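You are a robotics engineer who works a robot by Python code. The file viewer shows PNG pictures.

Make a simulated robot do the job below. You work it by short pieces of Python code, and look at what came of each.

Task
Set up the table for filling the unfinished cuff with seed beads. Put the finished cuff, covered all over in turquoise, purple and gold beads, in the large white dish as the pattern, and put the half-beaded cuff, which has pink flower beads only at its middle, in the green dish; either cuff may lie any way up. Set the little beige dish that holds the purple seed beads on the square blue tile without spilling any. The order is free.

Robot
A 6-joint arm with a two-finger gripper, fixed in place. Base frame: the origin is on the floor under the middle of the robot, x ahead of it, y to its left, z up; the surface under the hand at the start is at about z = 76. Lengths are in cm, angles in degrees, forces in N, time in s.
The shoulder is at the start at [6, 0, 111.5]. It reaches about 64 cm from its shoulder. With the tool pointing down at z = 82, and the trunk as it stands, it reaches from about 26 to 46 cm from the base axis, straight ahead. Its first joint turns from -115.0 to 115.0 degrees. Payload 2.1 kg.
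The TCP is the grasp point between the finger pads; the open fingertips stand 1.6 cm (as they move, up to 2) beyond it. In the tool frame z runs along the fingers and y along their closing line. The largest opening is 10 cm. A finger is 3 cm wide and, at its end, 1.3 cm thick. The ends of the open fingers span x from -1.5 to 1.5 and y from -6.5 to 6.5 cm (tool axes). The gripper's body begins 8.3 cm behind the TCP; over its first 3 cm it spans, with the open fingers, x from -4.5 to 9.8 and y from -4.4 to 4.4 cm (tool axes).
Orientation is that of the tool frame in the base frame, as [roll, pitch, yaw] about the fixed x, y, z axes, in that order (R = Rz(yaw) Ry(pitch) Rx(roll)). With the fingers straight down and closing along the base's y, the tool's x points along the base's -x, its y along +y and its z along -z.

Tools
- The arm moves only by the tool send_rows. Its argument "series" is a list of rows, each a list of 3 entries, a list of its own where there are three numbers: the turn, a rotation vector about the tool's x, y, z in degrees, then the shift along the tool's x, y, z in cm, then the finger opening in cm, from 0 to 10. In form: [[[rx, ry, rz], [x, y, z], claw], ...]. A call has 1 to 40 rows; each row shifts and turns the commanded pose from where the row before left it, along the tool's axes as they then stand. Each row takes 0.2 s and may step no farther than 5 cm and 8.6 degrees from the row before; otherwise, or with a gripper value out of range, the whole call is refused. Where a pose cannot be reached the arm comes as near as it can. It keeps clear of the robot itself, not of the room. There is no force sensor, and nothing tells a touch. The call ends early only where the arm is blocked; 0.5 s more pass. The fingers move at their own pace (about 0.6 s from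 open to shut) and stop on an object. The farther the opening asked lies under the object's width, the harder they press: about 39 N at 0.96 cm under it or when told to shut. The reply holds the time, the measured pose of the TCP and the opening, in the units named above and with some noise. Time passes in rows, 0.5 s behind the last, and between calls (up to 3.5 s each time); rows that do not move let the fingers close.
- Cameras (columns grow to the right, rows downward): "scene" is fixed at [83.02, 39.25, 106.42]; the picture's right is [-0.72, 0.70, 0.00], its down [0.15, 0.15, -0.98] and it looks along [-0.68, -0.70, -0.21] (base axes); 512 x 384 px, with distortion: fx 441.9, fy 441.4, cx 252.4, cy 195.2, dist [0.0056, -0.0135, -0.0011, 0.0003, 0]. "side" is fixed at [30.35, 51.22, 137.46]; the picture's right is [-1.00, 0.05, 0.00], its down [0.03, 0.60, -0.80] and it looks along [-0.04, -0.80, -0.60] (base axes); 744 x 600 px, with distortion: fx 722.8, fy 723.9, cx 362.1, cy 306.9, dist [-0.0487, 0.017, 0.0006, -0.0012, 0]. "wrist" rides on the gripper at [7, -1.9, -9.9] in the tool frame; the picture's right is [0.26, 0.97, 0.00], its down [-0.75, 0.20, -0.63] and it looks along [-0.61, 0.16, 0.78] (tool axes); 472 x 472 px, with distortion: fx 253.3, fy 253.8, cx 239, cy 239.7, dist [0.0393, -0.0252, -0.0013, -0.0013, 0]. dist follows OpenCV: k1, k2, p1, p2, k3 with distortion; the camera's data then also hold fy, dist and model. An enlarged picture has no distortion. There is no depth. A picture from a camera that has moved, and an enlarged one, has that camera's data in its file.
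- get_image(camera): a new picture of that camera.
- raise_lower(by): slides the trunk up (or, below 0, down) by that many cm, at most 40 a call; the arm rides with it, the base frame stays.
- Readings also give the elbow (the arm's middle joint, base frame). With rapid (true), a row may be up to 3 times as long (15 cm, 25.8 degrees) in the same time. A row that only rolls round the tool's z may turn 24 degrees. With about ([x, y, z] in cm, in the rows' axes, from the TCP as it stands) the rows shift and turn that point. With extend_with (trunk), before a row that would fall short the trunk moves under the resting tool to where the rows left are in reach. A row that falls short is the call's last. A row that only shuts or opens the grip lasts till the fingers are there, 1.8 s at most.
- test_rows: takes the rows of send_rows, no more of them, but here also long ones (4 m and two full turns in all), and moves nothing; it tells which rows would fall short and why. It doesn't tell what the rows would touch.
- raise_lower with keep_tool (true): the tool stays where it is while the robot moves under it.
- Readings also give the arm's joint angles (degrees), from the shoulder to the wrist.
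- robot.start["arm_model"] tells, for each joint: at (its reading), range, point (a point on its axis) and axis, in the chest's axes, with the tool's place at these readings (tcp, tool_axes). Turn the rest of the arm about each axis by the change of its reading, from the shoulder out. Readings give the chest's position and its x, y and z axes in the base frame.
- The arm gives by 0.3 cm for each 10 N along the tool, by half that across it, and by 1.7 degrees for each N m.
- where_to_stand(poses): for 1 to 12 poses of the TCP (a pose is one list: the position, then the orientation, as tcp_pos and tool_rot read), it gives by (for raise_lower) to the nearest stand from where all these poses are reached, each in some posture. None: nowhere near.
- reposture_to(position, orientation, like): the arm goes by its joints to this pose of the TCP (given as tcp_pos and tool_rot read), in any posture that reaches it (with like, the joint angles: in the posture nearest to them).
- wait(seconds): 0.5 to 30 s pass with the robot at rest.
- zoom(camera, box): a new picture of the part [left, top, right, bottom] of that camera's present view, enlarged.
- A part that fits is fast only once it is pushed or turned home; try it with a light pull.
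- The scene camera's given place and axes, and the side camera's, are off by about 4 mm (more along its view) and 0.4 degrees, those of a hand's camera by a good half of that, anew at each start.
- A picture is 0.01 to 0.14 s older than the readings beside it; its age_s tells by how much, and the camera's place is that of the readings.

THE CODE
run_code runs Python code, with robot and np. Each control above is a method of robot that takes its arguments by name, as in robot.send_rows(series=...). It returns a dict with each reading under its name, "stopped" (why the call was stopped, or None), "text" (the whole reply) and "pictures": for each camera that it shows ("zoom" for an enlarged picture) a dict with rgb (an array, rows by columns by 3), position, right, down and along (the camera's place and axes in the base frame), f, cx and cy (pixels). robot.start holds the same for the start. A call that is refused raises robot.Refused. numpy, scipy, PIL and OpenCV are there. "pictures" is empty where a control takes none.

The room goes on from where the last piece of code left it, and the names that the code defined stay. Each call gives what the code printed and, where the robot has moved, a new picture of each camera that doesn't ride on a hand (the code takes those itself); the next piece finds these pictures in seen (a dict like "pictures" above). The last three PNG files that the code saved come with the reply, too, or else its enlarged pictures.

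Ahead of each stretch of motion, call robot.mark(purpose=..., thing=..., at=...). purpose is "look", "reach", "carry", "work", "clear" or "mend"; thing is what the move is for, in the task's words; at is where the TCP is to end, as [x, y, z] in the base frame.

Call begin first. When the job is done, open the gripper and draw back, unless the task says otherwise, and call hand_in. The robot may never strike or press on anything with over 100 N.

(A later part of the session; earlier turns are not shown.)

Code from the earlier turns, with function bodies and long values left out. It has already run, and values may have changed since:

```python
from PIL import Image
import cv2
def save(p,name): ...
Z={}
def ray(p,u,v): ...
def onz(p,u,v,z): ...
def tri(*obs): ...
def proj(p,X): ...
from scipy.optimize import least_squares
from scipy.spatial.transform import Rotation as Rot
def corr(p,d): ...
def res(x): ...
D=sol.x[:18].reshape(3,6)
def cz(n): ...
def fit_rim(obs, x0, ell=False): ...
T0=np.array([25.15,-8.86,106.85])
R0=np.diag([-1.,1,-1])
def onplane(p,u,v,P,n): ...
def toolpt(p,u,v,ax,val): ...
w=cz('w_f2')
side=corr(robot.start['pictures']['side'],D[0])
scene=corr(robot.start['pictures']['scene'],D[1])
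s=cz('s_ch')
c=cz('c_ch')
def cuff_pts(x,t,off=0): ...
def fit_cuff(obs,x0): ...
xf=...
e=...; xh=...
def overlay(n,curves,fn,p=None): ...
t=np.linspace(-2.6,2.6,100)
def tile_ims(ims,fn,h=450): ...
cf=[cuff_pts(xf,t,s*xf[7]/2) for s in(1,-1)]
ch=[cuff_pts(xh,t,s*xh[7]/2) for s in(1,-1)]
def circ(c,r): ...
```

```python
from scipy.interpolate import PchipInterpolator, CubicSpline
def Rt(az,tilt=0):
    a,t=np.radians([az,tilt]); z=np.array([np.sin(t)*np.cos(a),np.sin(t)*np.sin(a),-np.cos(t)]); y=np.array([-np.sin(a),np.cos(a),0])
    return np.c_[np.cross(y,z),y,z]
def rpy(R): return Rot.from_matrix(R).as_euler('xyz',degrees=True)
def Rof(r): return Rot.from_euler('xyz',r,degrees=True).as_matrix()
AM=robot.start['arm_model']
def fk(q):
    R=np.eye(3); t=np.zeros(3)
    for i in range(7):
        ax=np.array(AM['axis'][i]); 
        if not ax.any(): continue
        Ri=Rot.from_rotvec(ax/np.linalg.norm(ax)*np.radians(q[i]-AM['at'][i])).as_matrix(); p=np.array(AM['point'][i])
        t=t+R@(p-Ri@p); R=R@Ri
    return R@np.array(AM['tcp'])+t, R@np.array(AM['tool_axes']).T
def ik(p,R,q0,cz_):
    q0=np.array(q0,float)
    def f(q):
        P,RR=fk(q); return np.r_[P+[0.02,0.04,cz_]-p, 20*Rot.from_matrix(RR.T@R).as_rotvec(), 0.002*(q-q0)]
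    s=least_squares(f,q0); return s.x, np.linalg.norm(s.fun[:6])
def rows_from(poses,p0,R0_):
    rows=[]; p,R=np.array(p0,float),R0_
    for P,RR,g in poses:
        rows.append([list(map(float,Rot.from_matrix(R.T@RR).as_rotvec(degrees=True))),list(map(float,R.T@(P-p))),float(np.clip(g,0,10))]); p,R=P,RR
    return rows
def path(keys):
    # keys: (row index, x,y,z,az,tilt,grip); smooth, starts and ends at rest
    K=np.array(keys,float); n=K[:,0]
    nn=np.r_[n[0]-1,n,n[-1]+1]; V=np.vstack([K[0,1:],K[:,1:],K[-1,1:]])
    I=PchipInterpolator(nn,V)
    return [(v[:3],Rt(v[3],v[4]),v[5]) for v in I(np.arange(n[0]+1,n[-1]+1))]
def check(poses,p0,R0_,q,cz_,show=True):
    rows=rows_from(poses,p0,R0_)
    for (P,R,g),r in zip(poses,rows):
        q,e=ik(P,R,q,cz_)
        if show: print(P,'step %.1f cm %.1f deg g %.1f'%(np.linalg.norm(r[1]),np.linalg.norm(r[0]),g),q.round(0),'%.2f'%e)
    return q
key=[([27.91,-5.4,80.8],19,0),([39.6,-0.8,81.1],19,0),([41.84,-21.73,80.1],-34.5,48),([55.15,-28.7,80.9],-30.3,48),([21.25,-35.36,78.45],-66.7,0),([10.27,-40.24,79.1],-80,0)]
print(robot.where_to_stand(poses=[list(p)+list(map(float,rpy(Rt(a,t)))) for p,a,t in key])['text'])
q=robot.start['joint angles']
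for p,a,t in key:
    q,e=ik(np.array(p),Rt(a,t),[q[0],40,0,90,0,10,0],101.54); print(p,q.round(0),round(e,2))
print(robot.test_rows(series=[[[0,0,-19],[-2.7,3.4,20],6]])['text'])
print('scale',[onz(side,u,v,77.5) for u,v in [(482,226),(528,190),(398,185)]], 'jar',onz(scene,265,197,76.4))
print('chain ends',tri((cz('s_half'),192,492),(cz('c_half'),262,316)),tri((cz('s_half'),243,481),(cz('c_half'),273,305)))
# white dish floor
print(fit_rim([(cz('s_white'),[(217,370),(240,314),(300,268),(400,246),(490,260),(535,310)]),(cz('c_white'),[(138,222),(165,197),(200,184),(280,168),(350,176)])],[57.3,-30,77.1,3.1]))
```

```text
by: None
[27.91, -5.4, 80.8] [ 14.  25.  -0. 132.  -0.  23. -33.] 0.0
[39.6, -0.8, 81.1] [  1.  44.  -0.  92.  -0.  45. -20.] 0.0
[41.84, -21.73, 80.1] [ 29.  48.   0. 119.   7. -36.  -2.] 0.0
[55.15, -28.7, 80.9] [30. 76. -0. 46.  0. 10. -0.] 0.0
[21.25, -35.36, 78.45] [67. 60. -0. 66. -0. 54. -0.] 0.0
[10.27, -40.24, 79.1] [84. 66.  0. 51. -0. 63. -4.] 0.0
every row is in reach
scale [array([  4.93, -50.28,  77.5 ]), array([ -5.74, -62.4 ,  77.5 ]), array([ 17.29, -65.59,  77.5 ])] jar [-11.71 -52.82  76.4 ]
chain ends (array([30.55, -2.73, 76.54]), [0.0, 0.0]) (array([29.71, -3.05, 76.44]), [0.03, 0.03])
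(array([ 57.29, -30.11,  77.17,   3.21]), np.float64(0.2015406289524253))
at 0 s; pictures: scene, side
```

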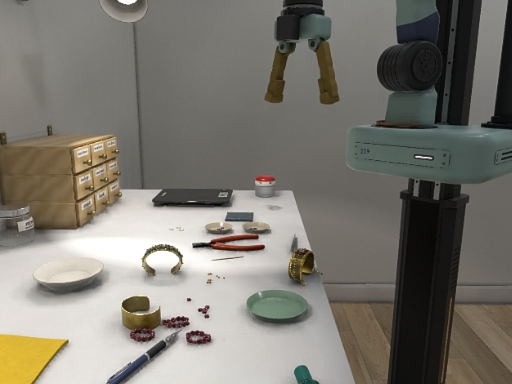

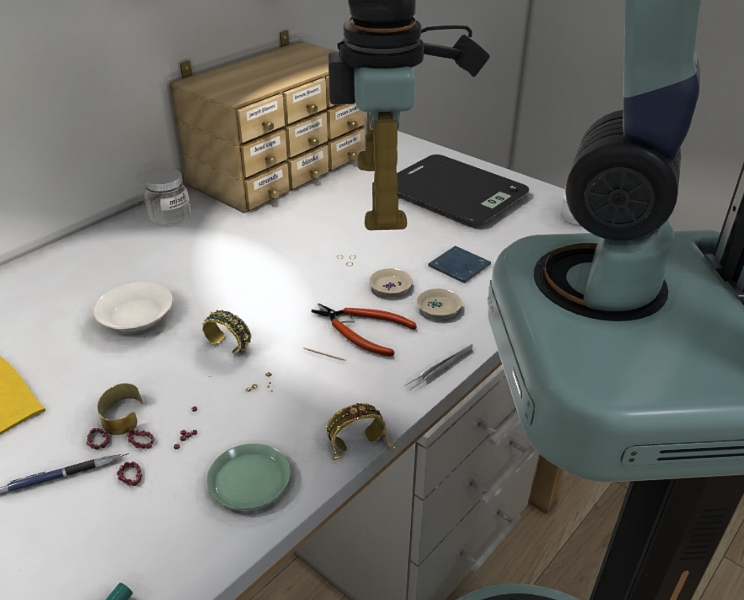

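```python
def pose6(p,a,t): return list(map(float,p))+list(map(float,rpy(Rt(a,t))))
for k in key: print(k, robot.where_to_stand(poses=[pose6(*k)])['text'])
for i in range(6):
    print('without',i,robot.where_to_stand(poses=[pose6(*k) for j,k in enumerate(key) if j!=i])['text'])
for t in (48,52,56,60,65,70): print(t,robot.where_to_stand(poses=[pose6(key[3][0],-30.3,t)])['text'],robot.where_to_stand(poses=[pose6(key[2][0],-34.5,t)])['text'])
```

```text
([27.91, -5.4, 80.8], 19, 0) by: 0.0
([39.6, -0.8, 81.1], 19, 0) by: -10.0
([41.84, -21.73, 80.1], -34.5, 48) by: 0.0
([55.15, -28.7, 80.9], -30.3, 48) by: None
([21.25, -35.36, 78.45], -66.7, 0) by: -10.0
([10.27, -40.24, 79.1], -80, 0) by: None
without 0 by: None
without 1 by: None
without 2 by: None
without 3 by: None
without 4 by: None
without 5 by: None
48 by: None by: 0.0
52 by: -20.0 by: 0.0
56 by: -20.0 by: 0.0
60 by: -20.0 by: 0.0
65 by: -20.0 by: 0.0
70 by: -20.0 by: 0.0
at 0 s; pictures: scene, side
```

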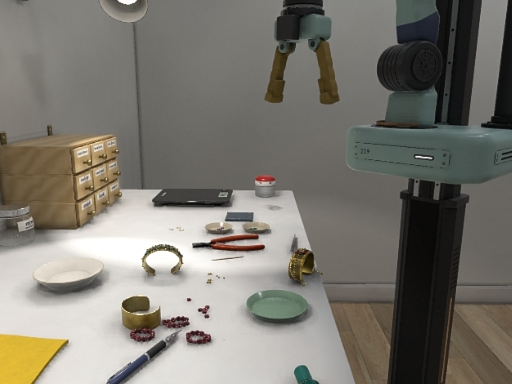

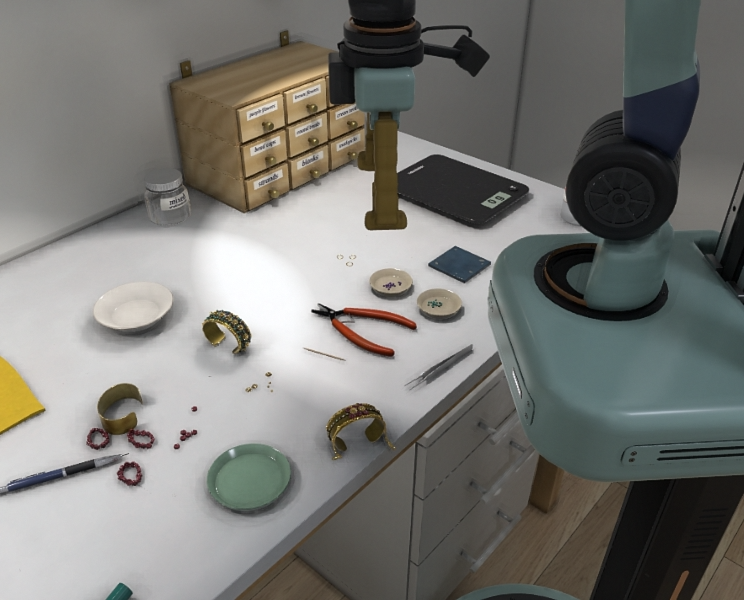

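```python
P0=np.array([25.15,-8.86,106.85]); 
def test_keys(ks,dz):
    poses=[(np.array(p)+[0,0,dz],Rt(a,t),5) for p,a,t in ks]
    return robot.test_rows(series=rows_from(poses,P0,Rt(0,0)))['text']
print(test_keys([key[0],key[1],([38,-10,88],-17,20),key[2],([48,-25,84],-30.5,48),key[3]],10))
print(test_keys([key[4],([10.27,-40.24,82],-80,0),key[5]],10))
for t in (44,46,48,50,52): print(t,test_keys([([40,-19.8,90],-30.3,t),(key[3][0],-30.3,t)],10))
for r in (40.5,41,41.5,42): print(r,test_keys([key[4],([6+r*np.cos(np.radians(84)),-r*np.sin(np.radians(84)),79.1],-84,0)],10))
```

```text
would fall short: row 4, 5, 6 (row 4: the arm can't take that pose from this posture; short by 9.4 cm and 21.0 degrees; another posture of the arm reaches the last pose; with extend_with the robot looks for a place from which the rows are in reach)
every row is in reach
44 would fall short: row 1, 2 (row 1: the arm can't take that pose from this posture; short by 2.8 cm and 7.0 degrees; another posture of the arm reaches the last pose; with extend_with the robot looks for a place from which the rows are in reach)
46 would fall short: row 1, 2 (row 1: the arm can't take that pose from this posture; short by 3.5 cm and 10.0 degrees; another posture of the arm reaches the last pose; with extend_with the robot looks for a place from which the rows are in reach)
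48 would fall short: row 1, 2 (row 1: the arm can't take that pose from this posture; short by 4.3 cm and 12.0 degrees; another posture of the arm reaches the last pose; with extend_with the robot looks for a place from which the rows are in reach)
50 would fall short: row 1, 2 (row 1: the arm can't take that pose from this posture; short by 5.1 cm and 15.0 degrees; another posture of the arm reaches the last pose; with extend_with the robot looks for a place from which the rows are in reach)
52 would fall short: row 1, 2 (row 1: the arm can't take that pose from this posture; short by 5.4 cm and 17.0 degrees; another posture of the arm reaches the last pose; with extend_with the robot looks for a place from which the rows are in reach)
40.5 every row is in reach
41 every row is in reach
41.5 every row is in reach
42 every row is in reach
at 0 s; pictures: scene, side
```

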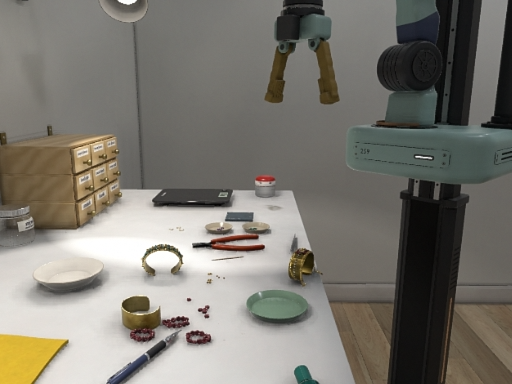

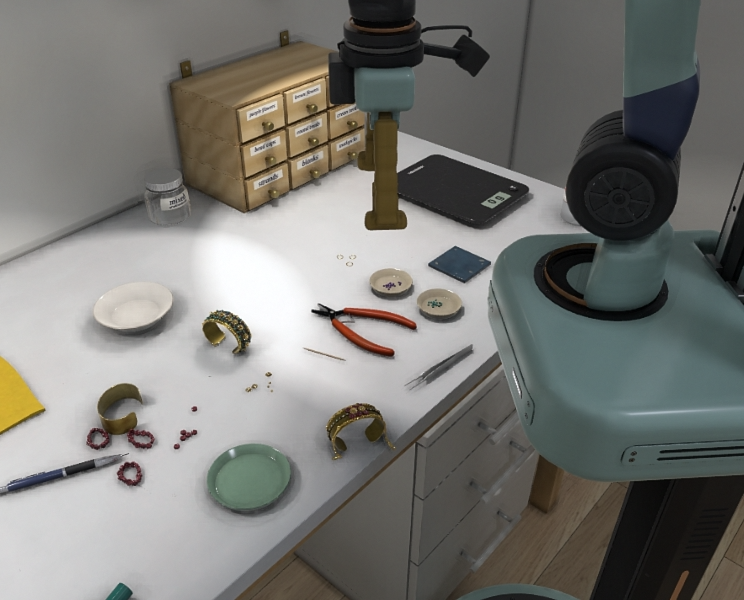

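```python
SH=np.array([6.02,0.03])
def pol(r,az,z): return np.array([SH[0]+r*np.cos(np.radians(az)),SH[1]+r*np.sin(np.radians(az)),z])
def topol(p): return np.hypot(p[0]-SH[0],p[1]-SH[1]),np.degrees(np.arctan2(p[1]-SH[1],p[0]-SH[0])),p[2]
print(topol(key[2][0]),topol(key[3][0]))
az=-31.3
print(test_keys([(pol(33,az,90),az,0),(pol(38,az,84),az,48),(pol(41.9,az,80.1),az,48),(pol(44,az,84),az,48),(pol(56.9,az,84),az,48),(pol(56.9,az,80.9),az,48)],10))
print(test_keys([(pol(33,az,90),az,0),(pol(38,az,84),az,48),(pol(41.9,az,80.1),-34.5,48),(pol(44,az,84),az,48),(pol(56.9,az,84),az,48),(pol(56.9,-30.3,80.9),-30.3,48)],10))
for d in (0.3,0.6,1,2):
    print(d,test_keys([(pol(33,az,90),az+d,0),(pol(38,az,84),az+d,48),(pol(41.9,az,80.1),az+d,48),(pol(44,az,84),az+d,48),(pol(56.9,az,84),az+d,48),(pol(56.9,az,80.9),az+d,48)],10))
```

```text
(np.float64(41.91145428161615), np.float64(-31.27792125547248), 80.1) (np.float64(56.91370485217071), np.float64(-30.318032258606394), 80.9)
every row is in reach
every row is in reach
0.3 would fall short: row 5 (row 5: the arm can't take that pose from this posture; short by 3.5 cm and 0.0 degrees; another posture of the arm reaches the last pose; with extend_with the robot looks for a place from which the rows are in reach)
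0.6 would fall short: row 5, 6 (row 5: the arm can't take that pose from this posture; short by 3.8 cm and 0.0 degrees; another posture of the arm reaches the last pose; with extend_with the robot looks for a place from which the rows are in reach)
1 would fall short: row 5, 6 (row 5: the arm can't take that pose from this posture; short by 3.9 cm and 0.0 degrees; another posture of the arm reaches the last pose; with extend_with the robot looks for a place from which the rows are in reach)
2 would fall short: row 2, 3, 4, 5, 6 (row 2: the arm can't take that pose from this posture; short by 2.9 cm and 18.0 degrees; another posture of the arm reaches the last pose; with extend_with the robot looks for a place from which the rows are in reach)
at 0 s; pictures: scene, side
```

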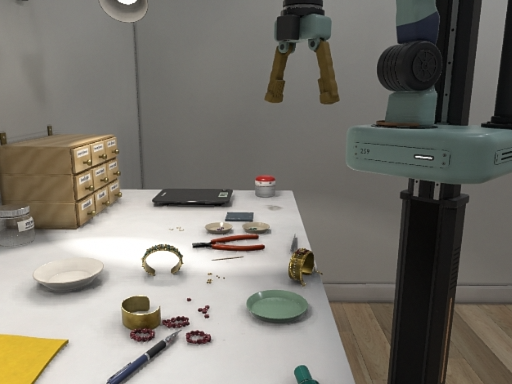

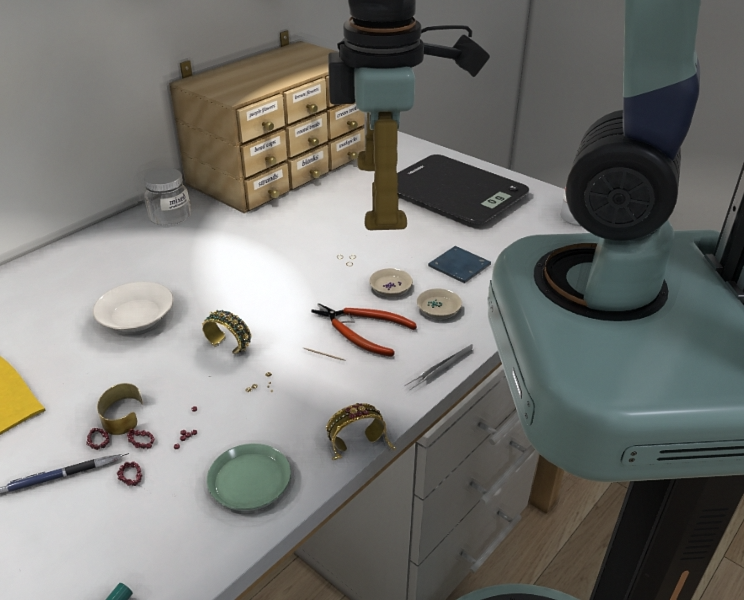

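```python
def st(r): print(r['text'])
robot.mark(purpose='reach',thing='half-beaded cuff',at=[27.91,-5.4,80.8])
r=robot.raise_lower(by=-10); st(r)
CZ=r['chest position'][2]
CP=P0+[0,0,-10]; CR=Rt(0,0); Q=r['joint angles']
def go(poses,**kw):
    global CP,CR,Q,last
    rows=rows_from(poses,CP,CR)
    last=robot.send_rows(series=rows,**kw); CP,CR=np.array(poses[-1][0]),poses[-1][1]; Q=last['joint angles']
    st(last)
    print('error pos',np.array(last['tcp_pos'])-CP,'rot',Rot.from_matrix(Rof(last['tool_rot'])@CR.T).as_rotvec(degrees=True))
    return last
ps=path([(0,*CP,0,0,10),(4,27.5,-5.9,90,16,0,6.5),(7,27.91,-5.4,85,19,0,5.5)])
check(ps,CP,CR,Q,CZ)
t_=robot.test_rows(series=rows_from(ps,CP,CR))['text']; print(t_)
if 'every' in t_ and np.linalg.norm(np.array(r['tcp_pos'])-CP)<0.4:
    go(ps)
    Z['w1']=robot.get_image(camera='wrist')['pictures']['wrist']; save(Z['w1'],'w1.png')
```

```text
clock: 1.8
tcp_pos: [25.09, -8.84, 96.94]
tool_rot: [-180.0, 0.1, 180.0]
finger_gap: 10.03
joint angles: [24.8, -4.7, 0.0, 116.3, 0.0, 68.3, -24.9]
elbow: [7.28, -0.47, 123.66]
trunk travel left (down, up): [-65.0, 34.0]
chest position: [-0.01, 0.01, 101.53]
chest axes: [[1.0, 0.0, 0.0001], [0.0, 1.0, -0.0001], [-0.0001, 0.0001, 1.0]]
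[25.48 -8.45 96.1 ] step 0.9 cm 2.2 deg g 9.5 [ 24.  -4.  -0. 118.  -0.  66. -26.] 0.00
[26.22 -7.51 94.27] step 2.2 cm 5.0 deg g 8.5 [ 20.  -1.   0. 120.  -0.  61. -28.] 0.00
[27.01 -6.51 92.02] step 2.6 cm 5.4 deg g 7.3 [ 17.   2.   0. 123.  -0.  55. -30.] 0.00
[27.5 -5.9 90. ] step 2.2 cm 3.4 deg g 6.5 [ 15.   6.   0. 125.  -0.  49. -31.] 0.00
[27.7  -5.65 87.95] step 2.1 cm 1.5 deg g 6.0 [ 15.   9.   0. 128.  -0.  43. -32.] 0.00
[27.85 -5.47 85.92] step 2.0 cm 1.1 deg g 5.7 [ 14.  13.   0. 129.  -0.  37. -33.] 0.00
[27.91 -5.4  85.  ] step 0.9 cm 0.4 deg g 5.5 [ 14.  15.   0. 130.  -0.  35. -33.] 0.00
every row is in reach
clock: 4.2
tcp_pos: [27.77, -5.53, 85.03]
tool_rot: [179.9, 0.0, -161.2]
finger_gap: 5.44
joint angles: [14.1, 14.8, 0.0, 130.5, 0.3, 34.7, -33.2]
elbow: [14.1, -2.08, 121.71]
joints allow a turn about the tool's z of: [200.0, -140.0]
trunk travel left (down, up): [-65.0, 34.0]
chest position: [-0.0, 0.01, 101.53]
chest axes: [[1.0, 0.0, 0.0], [0.0, 1.0, -0.0001], [0.0, 0.0001, 1.0]]
error pos [-0.14 -0.13  0.03] rot [ 0.09  0.03 -0.2 ]
at 4 s; pictures: scene, side, w1.png
```

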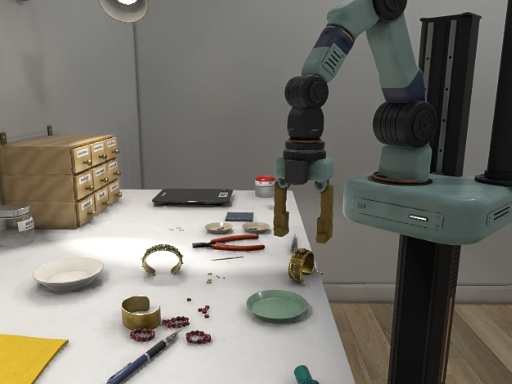

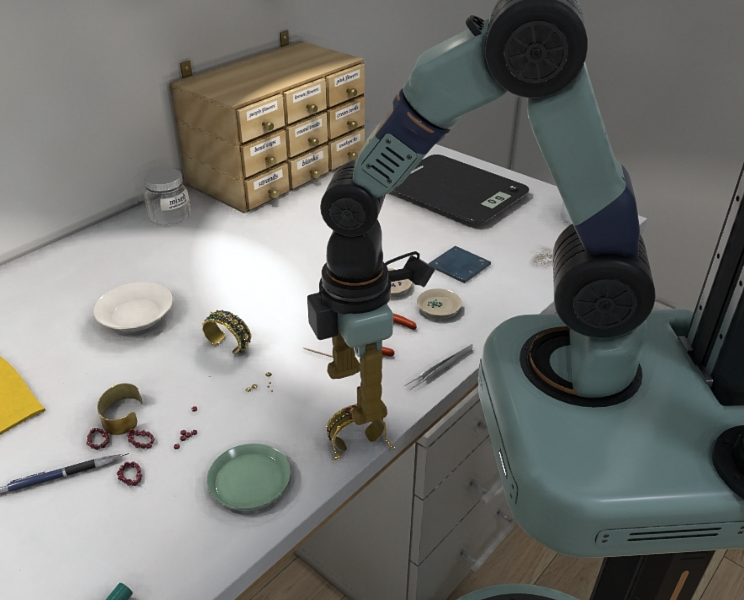

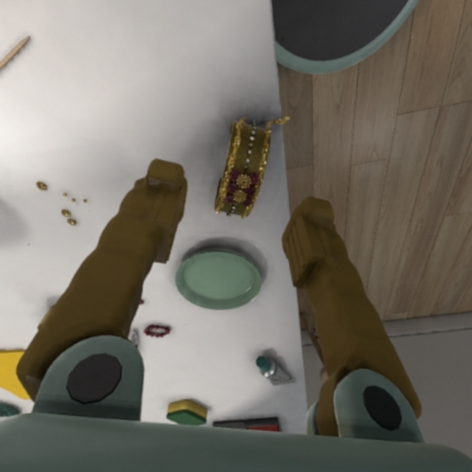

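```python
DW=np.r_[R0.T@D[2,:3],R0.T@D[2,3:]]
def wz(box,name):
    r=robot.zoom(camera='wrist',box=box); p=r['pictures']['zoom']; R=Rof(r['tool_rot']) if 'tool_rot' in r else CR
    Z[name]=p; return corr(p,np.r_[R@DW[:3],R@DW[3:]])
def fz(cam,box,name):
    Z[name]=robot.zoom(camera=cam,box=box)['pictures']['zoom']; return cz(name)
w=wz([140,100,340,300],'w_1z')
overlay(None,ch+[circ([39.57,-0.19,77.45],4.46)],'o1.png',w)
c=fz('scene',[255,190,355,290],'c_1z'); s=fz('side',[300,345,420,470],'s_1z')
def toolcurve(pts,P=None,R=None):
    P=np.array(last['tcp_pos']) if P is None else P; R=Rof(last['tool_rot']) if R is None else R
    return P+np.array(pts)@R.T
def tipbox(g,z=1.75,**k): return [toolcurve([[-1.5,s*g/2,z],[1.5,s*g/2,z],[1.5,s*(g/2+1.3),z],[-1.5,s*(g/2+1.3),z],[-1.5,s*g/2,z]],**k) for s in(1,-1)]
tile_ims([overlay(None,tipbox(5.44),None,c),overlay(None,tipbox(5.44),None,s),overlay(None,tipbox(5.44),None,w)],'o2.png',500)
print(robot.get_image(camera='wrist')['text'])
```

```text
taken
at 4 s; pictures: o1.png, o2.png
```

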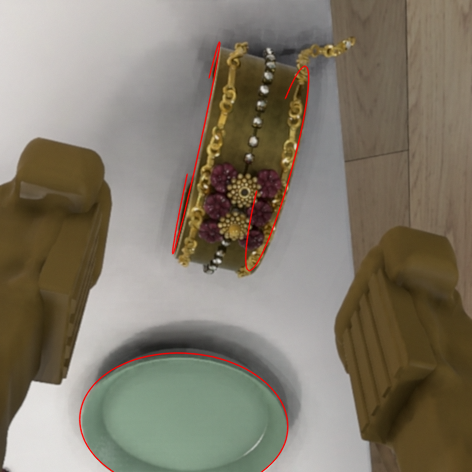

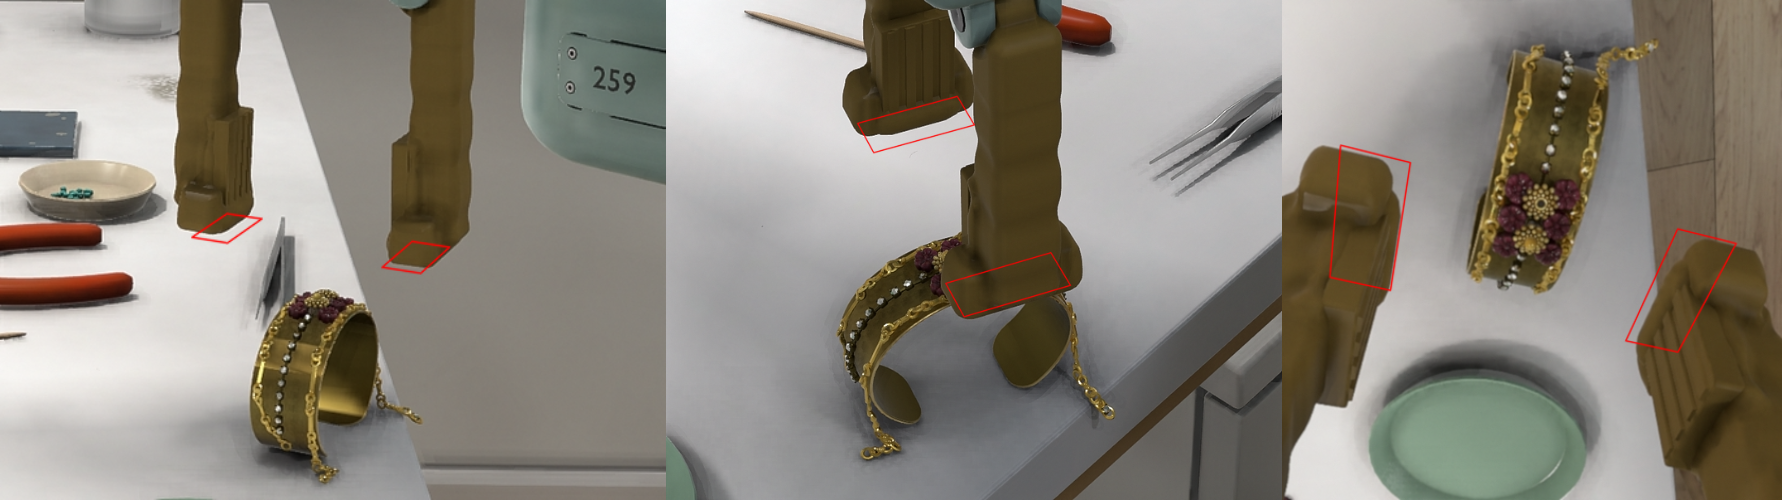

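```python
robot.mark(purpose='reach',thing='half-beaded cuff',at=[27.95,-5.36,80.75])
ps=path([(0,*CP,19,0,5.5),(5,27.99,-5.32,80.75,19.1,0,4.6)])
ps+=[(ps[-1][0],ps[-1][1],g) for g in (3.4,2.5,1.6,1.6)]
go(ps)
w=wz([140,100,340,300],'w_2z'); c=fz('scene',[265,215,345,295],'c_2z'); s=fz('side',[310,375,410,470],'s_2z')
tile_ims([c['rgb'],s['rgb'],overlay(None,ch,None,w)],'o2.png',500)
```

```text
clock: 6.8
tcp_pos: [28.07, -5.32, 80.79]
tool_rot: [179.8, 0.0, -160.7]
finger_gap: 1.79
joint angles: [13.9, 25.0, 0.0, 131.7, 0.3, 23.5, -33.5]
elbow: [17.68, -2.49, 120.23]
joints allow a turn about the tool's z of: [200.0, -140.0]
trunk travel left (down, up): [-65.0, 34.0]
chest position: [-0.0, 0.01, 101.53]
chest axes: [[1.0, 0.0, 0.0], [0.0, 1.0, -0.0001], [0.0, 0.0001, 1.0]]
error pos [0.08 0.   0.04] rot [0.19 0.07 0.2 ]
at 7 s; pictures: scene, side, o2.png
```

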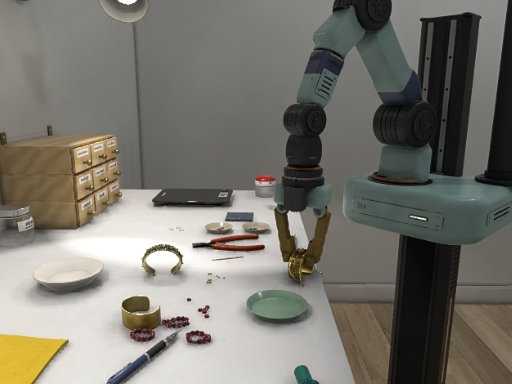

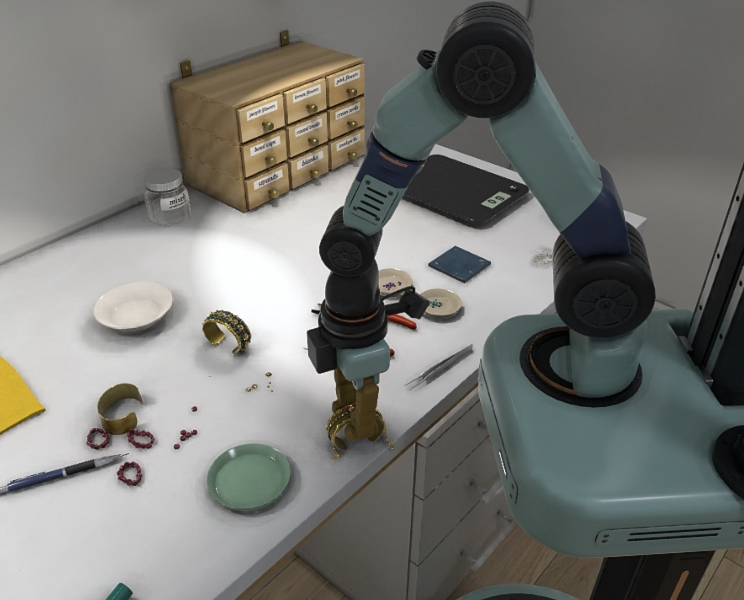

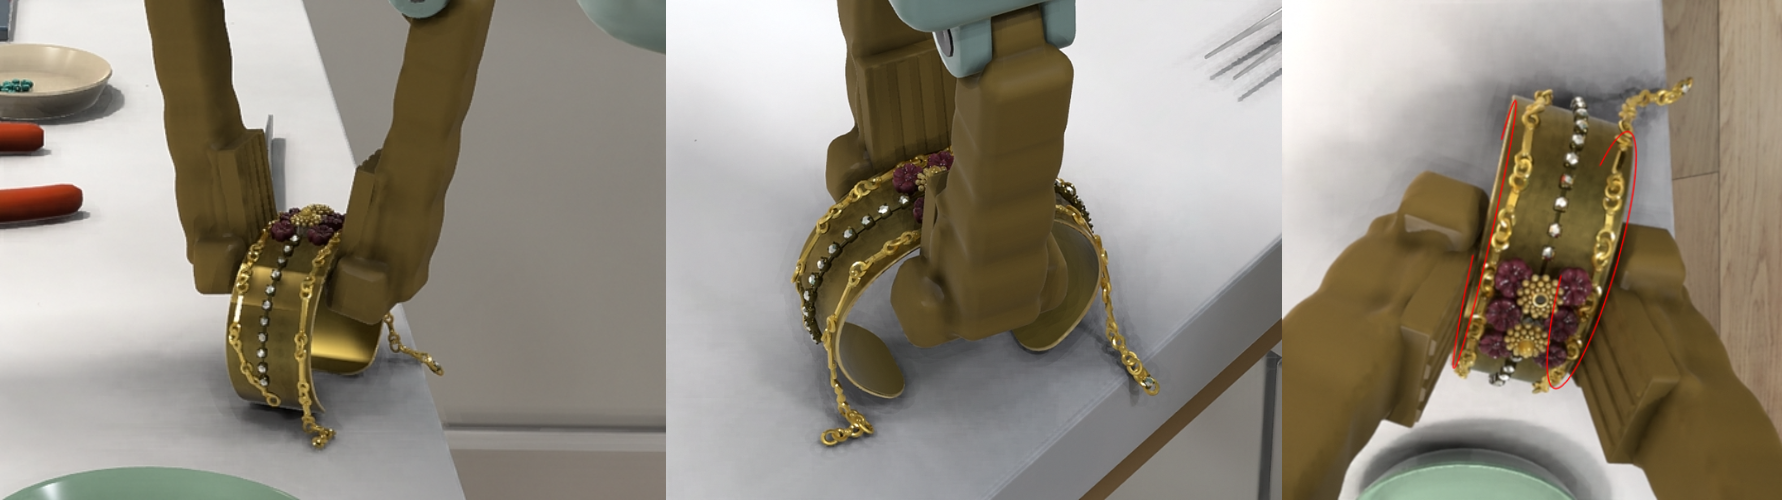

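```python
robot.mark(purpose='carry',thing='half-beaded cuff',at=[40.1,-0.85,81.1])
ps=path([(0,*CP,19.1,0,1.6),(3,28.6,-5.1,84.0,19.1,0,1.6),(6,35,-2.7,85.3,19.1,0,1.6),(10,40.1,-0.85,83.8,19.1,0,1.6)])
check(ps,CP,CR,Q,CZ)
go(ps)
w=wz([120,80,360,320],'w_3z'); c=fz('scene',[232,240,332,330],'c_3z'); s=fz('side',[185,405,315,525],'s_3z')
tile_ims([c['rgb'],s['rgb'],w['rgb']],'o2.png',500)
```

```text
[28.07 -5.29 81.46] step 0.7 cm 0.0 deg g 1.6 [ 14.  23.   0. 132.  -0.  25. -33.] 0.00
[28.28 -5.22 82.88] step 1.4 cm 0.0 deg g 1.6 [ 13.  20.   0. 130.  -0.  29. -32.] 0.00
[28.6 -5.1 84. ] step 1.2 cm 0.0 deg g 1.6 [ 13.  18.   0. 129.  -0.  33. -32.] 0.00
[30.07 -4.55 84.61] step 1.7 cm 0.0 deg g 1.6 [ 11.  20.  -0. 124.  -0.  36. -30.] 0.00
[32.71 -3.56 85.1 ] step 2.9 cm 0.0 deg g 1.6 [  8.  23.   0. 116.  -0.  41. -27.] 0.00
[35.  -2.7 85.3] step 2.5 cm 0.0 deg g 1.6 [  5.  28.   0. 108.  -0.  45. -24.] 0.00
[36.71 -2.08 85.07] step 1.8 cm 0.0 deg g 1.6 [  4.  31.   0. 102.  -0.  47. -23.] 0.00
[38.36 -1.48 84.55] step 1.8 cm 0.0 deg g 1.6 [  3.  36.   0.  95.  -0.  49. -22.] 0.00
[39.61 -1.03 84.03] step 1.4 cm 0.0 deg g 1.6 [  2.  39.   0.  90.  -0.  50. -21.] 0.00
[40.1  -0.85 83.8 ] step 0.6 cm 0.0 deg g 1.6 [  1.  41.   0.  88.  -0.  51. -21.] 0.00
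clock: 9.6
tcp_pos: [40.15, -0.93, 83.67]
tool_rot: [179.8, -0.1, -160.7]
finger_gap: 1.79
joint angles: [1.7, 41.0, 0.0, 88.1, 0.2, 51.1, -21.1]
elbow: [22.48, -0.64, 115.89]
joints allow a turn about the tool's z of: [190.0, -150.0]
trunk travel left (down, up): [-65.0, 34.0]
chest position: [0.01, 0.01, 101.53]
chest axes: [[1.0, 0.0, -0.0001], [0.0, 1.0, -0.0001], [0.0001, 0.0001, 1.0]]
error pos [ 0.05 -0.08 -0.13] rot [0.16 0.16 0.2 ]
at 11 s; pictures: scene, side, o2.png
```

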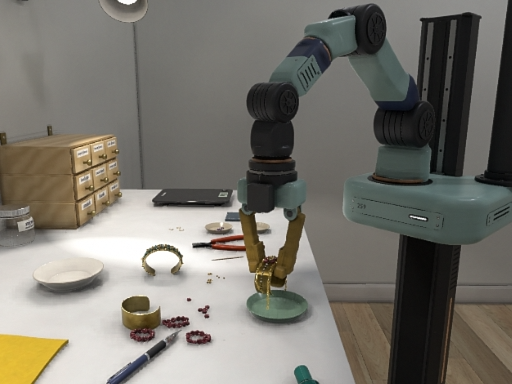

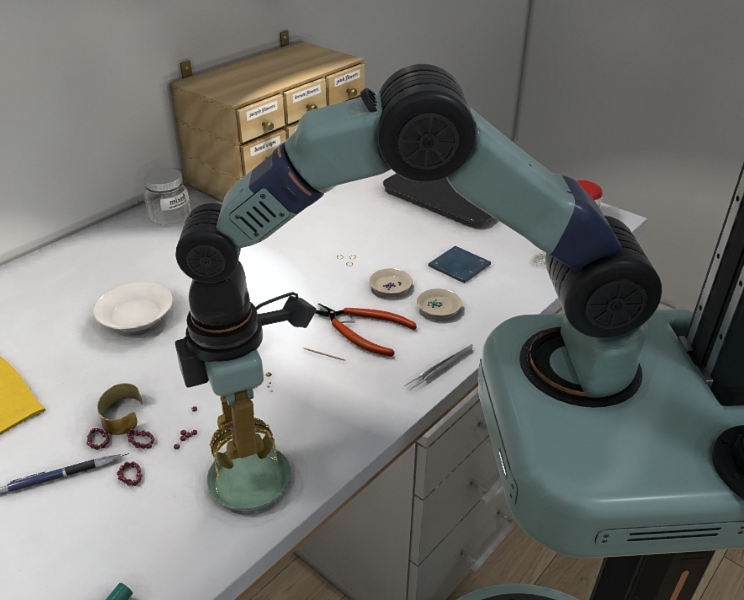

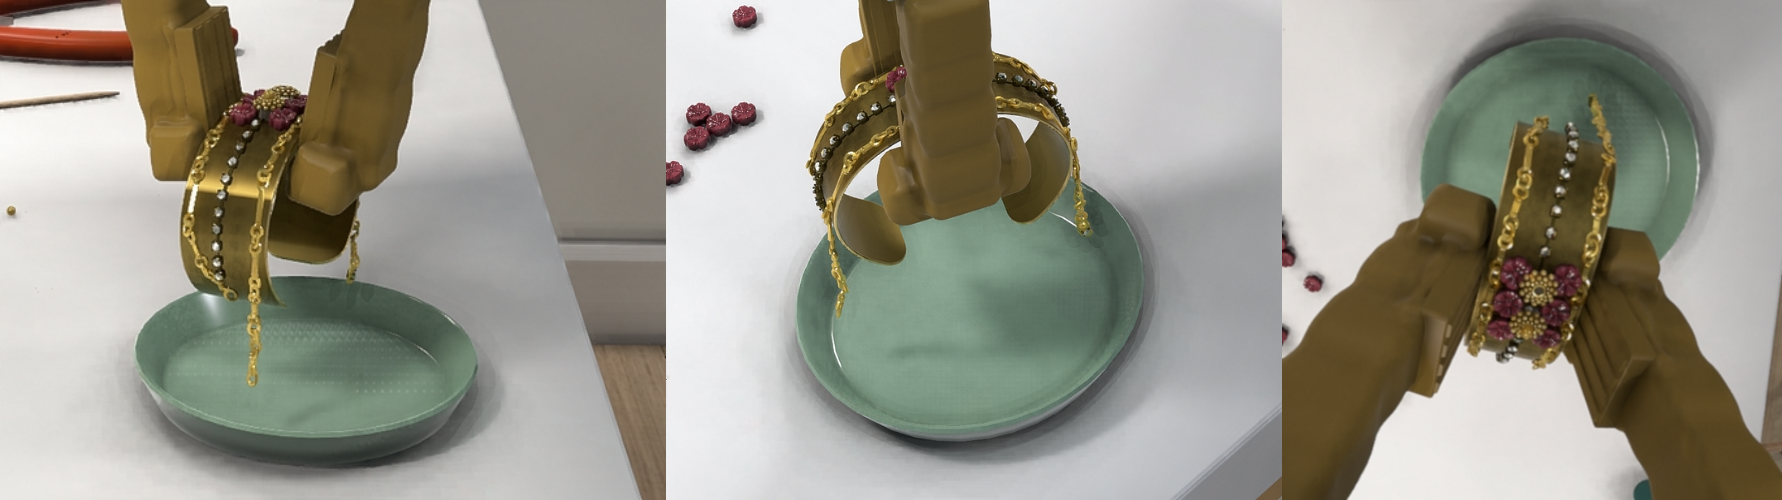

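```python
print(fit_rim([(cz('s_green'),[(156,350),(165,295),(200,230),(270,177),(390,148),(500,170),(535,192),(585,280),(170,400)]),(cz('c_green'),[(89,205),(110,175),(160,154),(240,144),(330,156),(380,180),(400,205)])],[39.57,-0.19,76.7,3.6]))
dP=np.array(last['tcp_pos'])-[28.07,-5.32,80.79]
ch2=[c_+dP for c_ in ch]
tile_ims([overlay(None,ch2+[circ([39.57,-0.19,76.65],3.6)],None,p) for p in (c,s,w)],'o2.png',600)
```

```text
(array([39.53, -0.25, 76.61,  3.66]), np.float64(0.05949862517589777))
at 11 s; pictures: none, as the robot has not moved
```

View /workdir/runs/start0/o2.png

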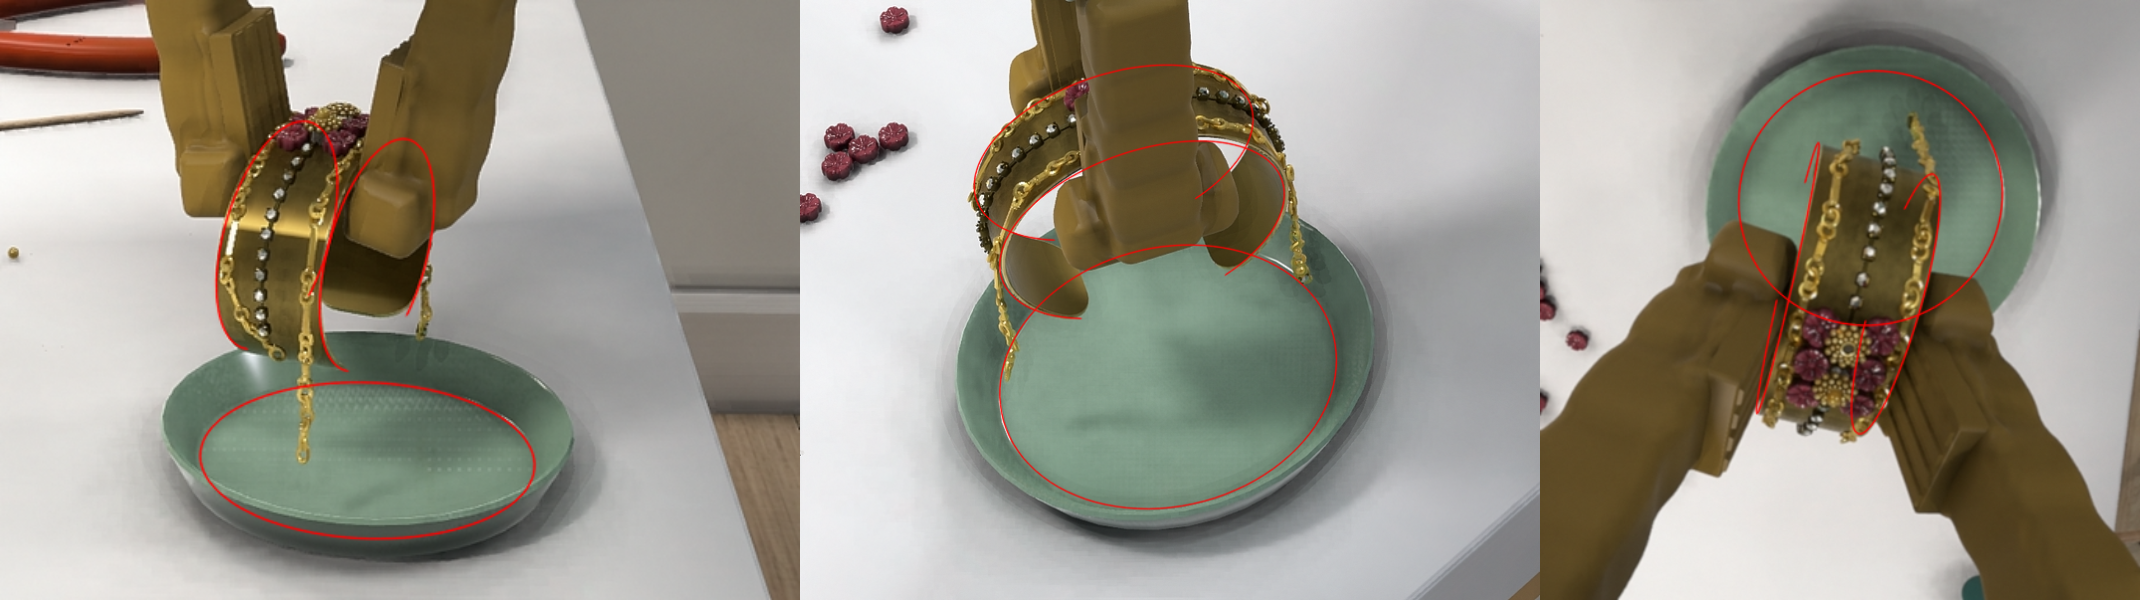

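```python
robot.mark(purpose='carry',thing='half-beaded cuff',at=[39.82,-0.52,81.05])
ps=path([(0,*CP,19.1,0,1.6),(2,39.82,-0.52,82.8,19.1,0,1.6),(6,39.8,-0.5,81.07,19.1,0,1.6)])
go(ps)
w=wz([120,80,360,320],'w_4z'); c=fz('scene',[232,245,332,330],'c_4z'); s=fz('side',[185,410,315,525],'s_4z')
tile_ims([c['rgb'],s['rgb'],w['rgb']],'p4.png',500)
```

```text
clock: 12.4
tcp_pos: [39.69, -0.73, 81.16]
tool_rot: [179.8, 0.0, -160.7]
finger_gap: 1.79
joint angles: [1.2, 44.0, 0.0, 90.8, 0.2, 45.3, -20.7]
elbow: [23.17, -0.49, 114.91]
joints allow a turn about the tool's z of: [190.0, -150.0]
trunk travel left (down, up): [-65.0, 34.0]
chest position: [0.01, 0.02, 101.53]
chest axes: [[1.0, 0.0, -0.0001], [0.0, 1.0, -0.0002], [0.0001, 0.0002, 1.0]]
error pos [-0.11 -0.23  0.09] rot [0.19 0.07 0.2 ]
at 13 s; pictures: scene, side, p4.png
```

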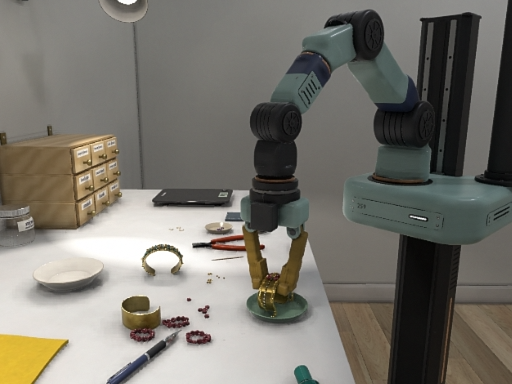

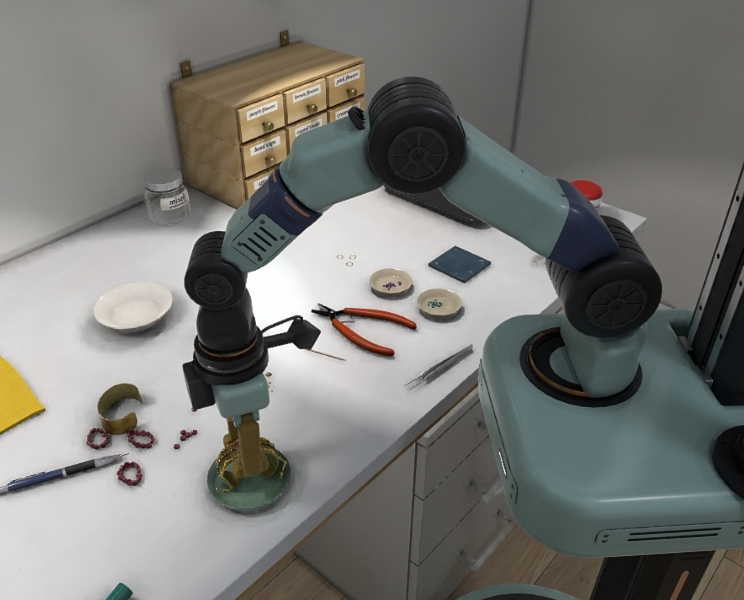

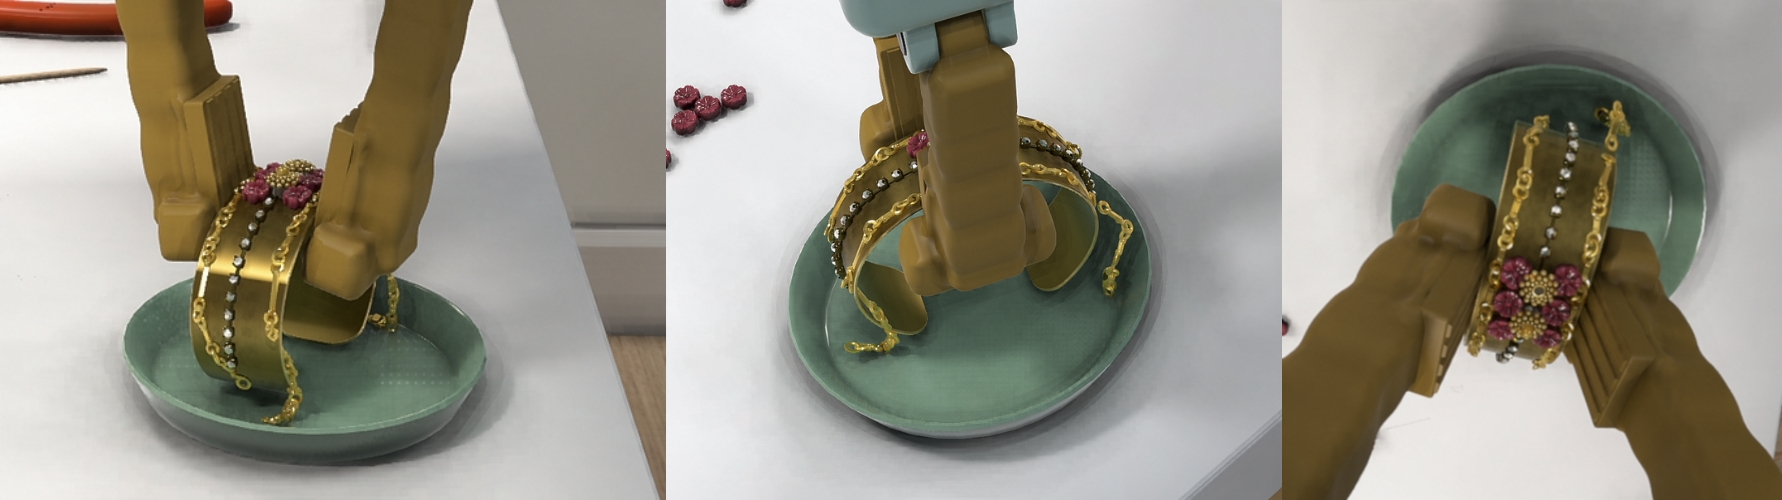

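```python
SH=np.array([6.0,0.0])
def ppath(keys):
    # keys: (row, r, az, z, tool az offset, tilt, grip) ; grip is stepwise
    K=np.array(keys,float); n=K[:,0]
    nn=np.r_[n[0]-1,n,n[-1]+1]; V=np.vstack([K[0,1:],K[:,1:],K[-1,1:]])
    I=PchipInterpolator(nn,V); out=[]
    for i in np.arange(n[0]+1,n[-1]+1):
        v=I(i); g=K[np.searchsorted(n,i),6]
        out.append((pol(v[0],v[1],v[2]),Rt(v[1]+v[3],v[4]),g))
    return out
TILT=56
e1=np.array([np.cos(np.radians(-34.5)),np.sin(np.radians(-34.5)),0])
G=np.array([43.9,-23.15,80.09])-2.39*e1
PRE=G-4.5*Rt(-34.5,TILT)[:,2]
print(G,topol(G),PRE,topol(PRE))
r0,a0,z0=topol(CP); rp,ap,zp=topol(PRE)
def plan(d):
    a=[(CP,CR,4.6)]*1
    a+=ppath([(0,r0,a0,z0,19.1-a0,0,4.6),(3,r0,a0,85.0,19.1-a0,0,4.6),(8,34,-9,87.5,d,12,4.6),(13,36,-24,86,d,42,4.6),(18,rp,ap,zp,-34.5-ap,TILT,4.6)])
    return a
ps=plan(0); q=check(ps,CP,CR,Q,CZ)
for d in (-1,-0.6,-0.3,0,0.3,0.6,1): print(d,robot.test_rows(series=rows_from(plan(d),CP,CR))['text'])
for z in (84,83,80.9):
    for rr in (50,54,57.06): print(rr,z,ik(pol(rr,-30.36,z),Rt(-30.36,TILT),[30,70,0,60,0,-10,0],CZ))
```

```text
[ 41.93 -21.8   80.09] (np.float64(42.02460513148776), np.float64(-31.242102664791634), np.float64(80.09)) [ 38.86 -19.68  82.61] (np.float64(38.300552205222424), np.float64(-30.92493620560104), np.float64(82.60636806561837))
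[39.8  -0.5  81.07] step 0.0 cm 0.0 deg g 4.6 [  1.  44.  -0.  91.  -0.  45. -20.] 0.00
[39.8  -0.5  81.92] step 0.9 cm 0.0 deg g 4.6 [  1.  43.   0.  90.  -0.  47. -20.] 0.00
[39.8  -0.5  83.65] step 1.7 cm 0.0 deg g 4.6 [  1.  40.   0.  90.  -0.  50. -20.] 0.00
[39.8 -0.5 85. ] step 1.4 cm 0.0 deg g 4.6 [  1.  38.   0.  89.  -0.  53. -20.] 0.00
[39.8  -0.8  85.74] step 0.8 cm 2.7 deg g 4.6 [  2.  37.   0.  89.   0.  53. -18.] 0.00
[39.8  -1.6  86.42] step 1.0 cm 6.6 deg g 4.6 [  3.  34.   0.  92.   1.  51. -14.] 0.00
[39.77 -2.72 86.98] step 1.3 cm 8.3 deg g 4.6 [ 5. 31.  0. 96.  1. 48. -8.] 0.00
[39.7  -4.02 87.36] step 1.4 cm 7.8 deg g 4.6 [  7.  28.   0. 100.   0.  43.  -3.] 0.00
[39.58 -5.32 87.5 ] step 1.3 cm 5.5 deg g 4.6 [  9.  26.   0. 105.   0.  37.  -0.] 0.00
[39.49 -6.88 87.41] step 1.6 cm 5.4 deg g 4.6 [ 12.  23.   0. 111.   0.  29.  -0.] 0.00
[39.39 -8.88 87.17] step 2.0 cm 7.3 deg g 4.6 [ 15.  21.   0. 119.   0.  17.  -0.] 0.00
[ 39.24 -11.04  86.83] step 2.2 cm 7.9 deg g 4.6 [ 18.  20.   0. 127.   1.   3.  -1.] 0.00
[ 39.04 -13.06  86.42] step 2.1 cm 7.4 deg g 4.6 [ 22.  21.   0. 133.  -0. -11.   0.] 0.00
[ 38.89 -14.64  86.  ] step 1.6 cm 5.6 deg g 4.6 [ 24.  24.   0. 136.  -0. -22.   0.] 0.00
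[ 38.84 -15.97  85.38] step 1.5 cm 4.5 deg g 4.6 [ 26.  28.   0. 138.   1. -32.  -0.] 0.00
[ 38.83 -17.31  84.51] step 1.6 cm 4.7 deg g 4.6 [ 27.  33.   0. 139.   3. -41.  -1.] 0.00
[ 38.84 -18.5   83.6 ] step 1.5 cm 4.2 deg g 4.6 [ 27.  38.   0. 138.   4. -49.  -0.] 0.00
[ 38.85 -19.36  82.89] step 1.1 cm 3.0 deg g 4.6 [ 28.  42.   0. 137.   6. -55.  -0.] 0.00
[ 38.86 -19.68  82.61] step 0.4 cm 1.2 deg g 4.6 [ 28.  44.   0. 137.   7. -57.   0.] 0.00
-1 every row is in reach
-0.6 every row is in reach
-0.3 every row is in reach
0 every row is in reach
0.3 every row is in reach
0.6 every row is in reach
1 every row is in reach
50 84 (array([ 30.42,  52.74,  -0.  ,  97.71,  -0.11, -26.45,   0.05]), np.float64(0.0010851117692708705))
54 84 (array([ 30.41,  60.24,  -0.  ,  79.57,  -0.15, -15.81,   0.11]), np.float64(0.0006427003521770437))
57.06 84 (array([30.41, 68.14,  0.  , 61.59, -0.37, -5.72,  0.33]), np.float64(0.00015444237808451207))
50 83 (array([ 30.42,  54.83,   0.  ,  96.97,  -0.1 , -27.8 ,   0.05]), np.float64(0.0010817033738173268))
54 83 (array([ 30.41,  62.19,   0.  ,  78.75,  -0.14, -16.94,   0.1 ]), np.float64(0.000631641082721838))
57.06 83 (array([30.41, 70.08,  0.  , 60.55, -0.33, -6.63,  0.29]), np.float64(0.00012750553430485522))
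50 80.9 (array([ 30.42,  59.36,  -0.  ,  94.99,  -0.1 , -30.35,   0.04]), np.float64(0.0010677930422240257))
54 80.9 (array([ 30.41,  66.47,  -0.  ,  76.53,  -0.13, -19.  ,   0.08]), np.float64(0.0005971273401743664))
57.06 80.9 (array([30.41, 74.44,  0.  , 57.68, -0.27, -8.12,  0.23]), np.float64(0.00019372831384781885))
at 13 s; pictures: scene, side
```

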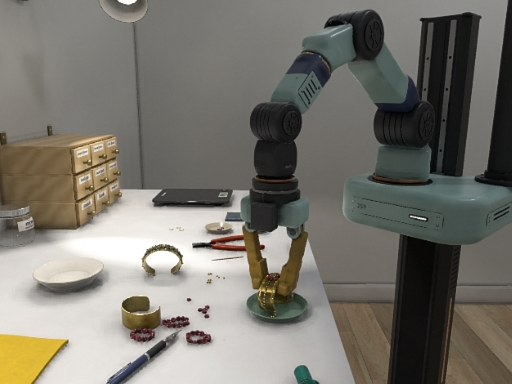

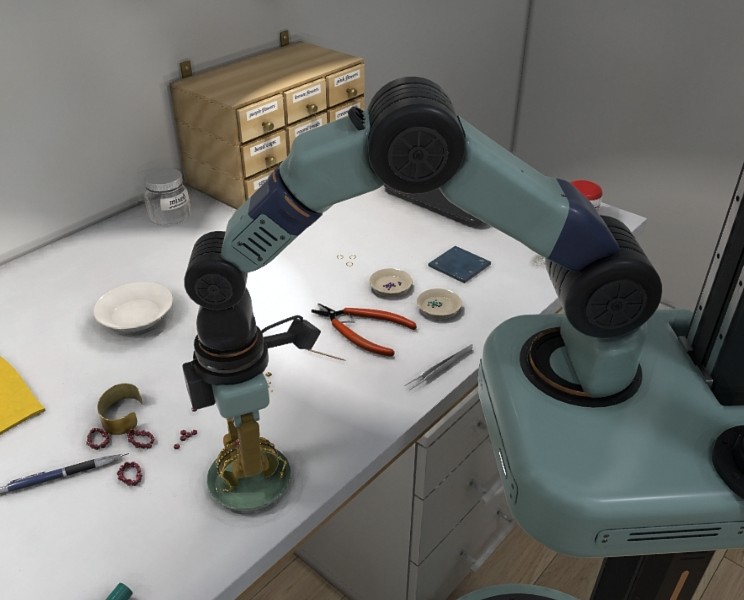

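```python
ps=plan(0)
robot.mark(purpose='clear',thing='half-beaded cuff',at=list(map(float,ps[3][0])))
go(ps[:4])
robot.mark(purpose='reach',thing='finished cuff',at=list(map(float,G)))
t_=robot.test_rows(series=rows_from(ps[4:],CP,CR))['text']; print(t_)
if 'every' in t_ and last['finger_gap']>4 and not last['stopped']:
    go(ps[4:])
    w=wz([120,80,360,320],'w_5z'); c=fz('scene',[125,190,335,330],'c_5z'); s=fz('side',[185,230,425,400],'s_5z')
    tile_ims([c['rgb'],s['rgb'],overlay(None,cf,None,w)],'p5.png',500)
```

```text
clock: 14.3
tcp_pos: [39.67, -0.64, 85.1]
tool_rot: [179.9, 0.0, -160.7]
finger_gap: 4.65
joint angles: [1.1, 38.1, 0.0, 89.0, 0.2, 52.9, -20.5]
elbow: [21.86, -0.13, 116.96]
joints allow a turn about the tool's z of: [190.0, -150.0]
trunk travel left (down, up): [-65.0, 34.0]
chest position: [-0.0, 0.01, 101.53]
chest axes: [[1.0, 0.0, 0.0], [0.0, 1.0, -0.0001], [0.0, 0.0001, 1.0]]
error pos [-0.13 -0.14  0.1 ] rot [0.09 0.03 0.2 ]
every row is in reach
clock: 18.3
tcp_pos: [38.88, -19.72, 82.66]
tool_rot: [-179.8, 56.1, 145.7]
finger_gap: 4.65
joint angles: [27.6, 44.4, 0.0, 136.5, 6.8, -56.9, 0.0]
elbow: [21.46, -8.26, 115.11]
joints allow a turn about the tool's z of: [170.0, -170.0]
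trunk travel left (down, up): [-65.0, 34.0]
chest position: [0.01, 0.02, 101.53]
chest axes: [[1.0, 0.0, -0.0001], [0.0, 1.0, -0.0002], [0.0001, 0.0002, 1.0]]
error pos [ 0.02 -0.04  0.05] rot [-0.15 -0.02  0.03]
at 18 s; pictures: scene, side, p5.png
```

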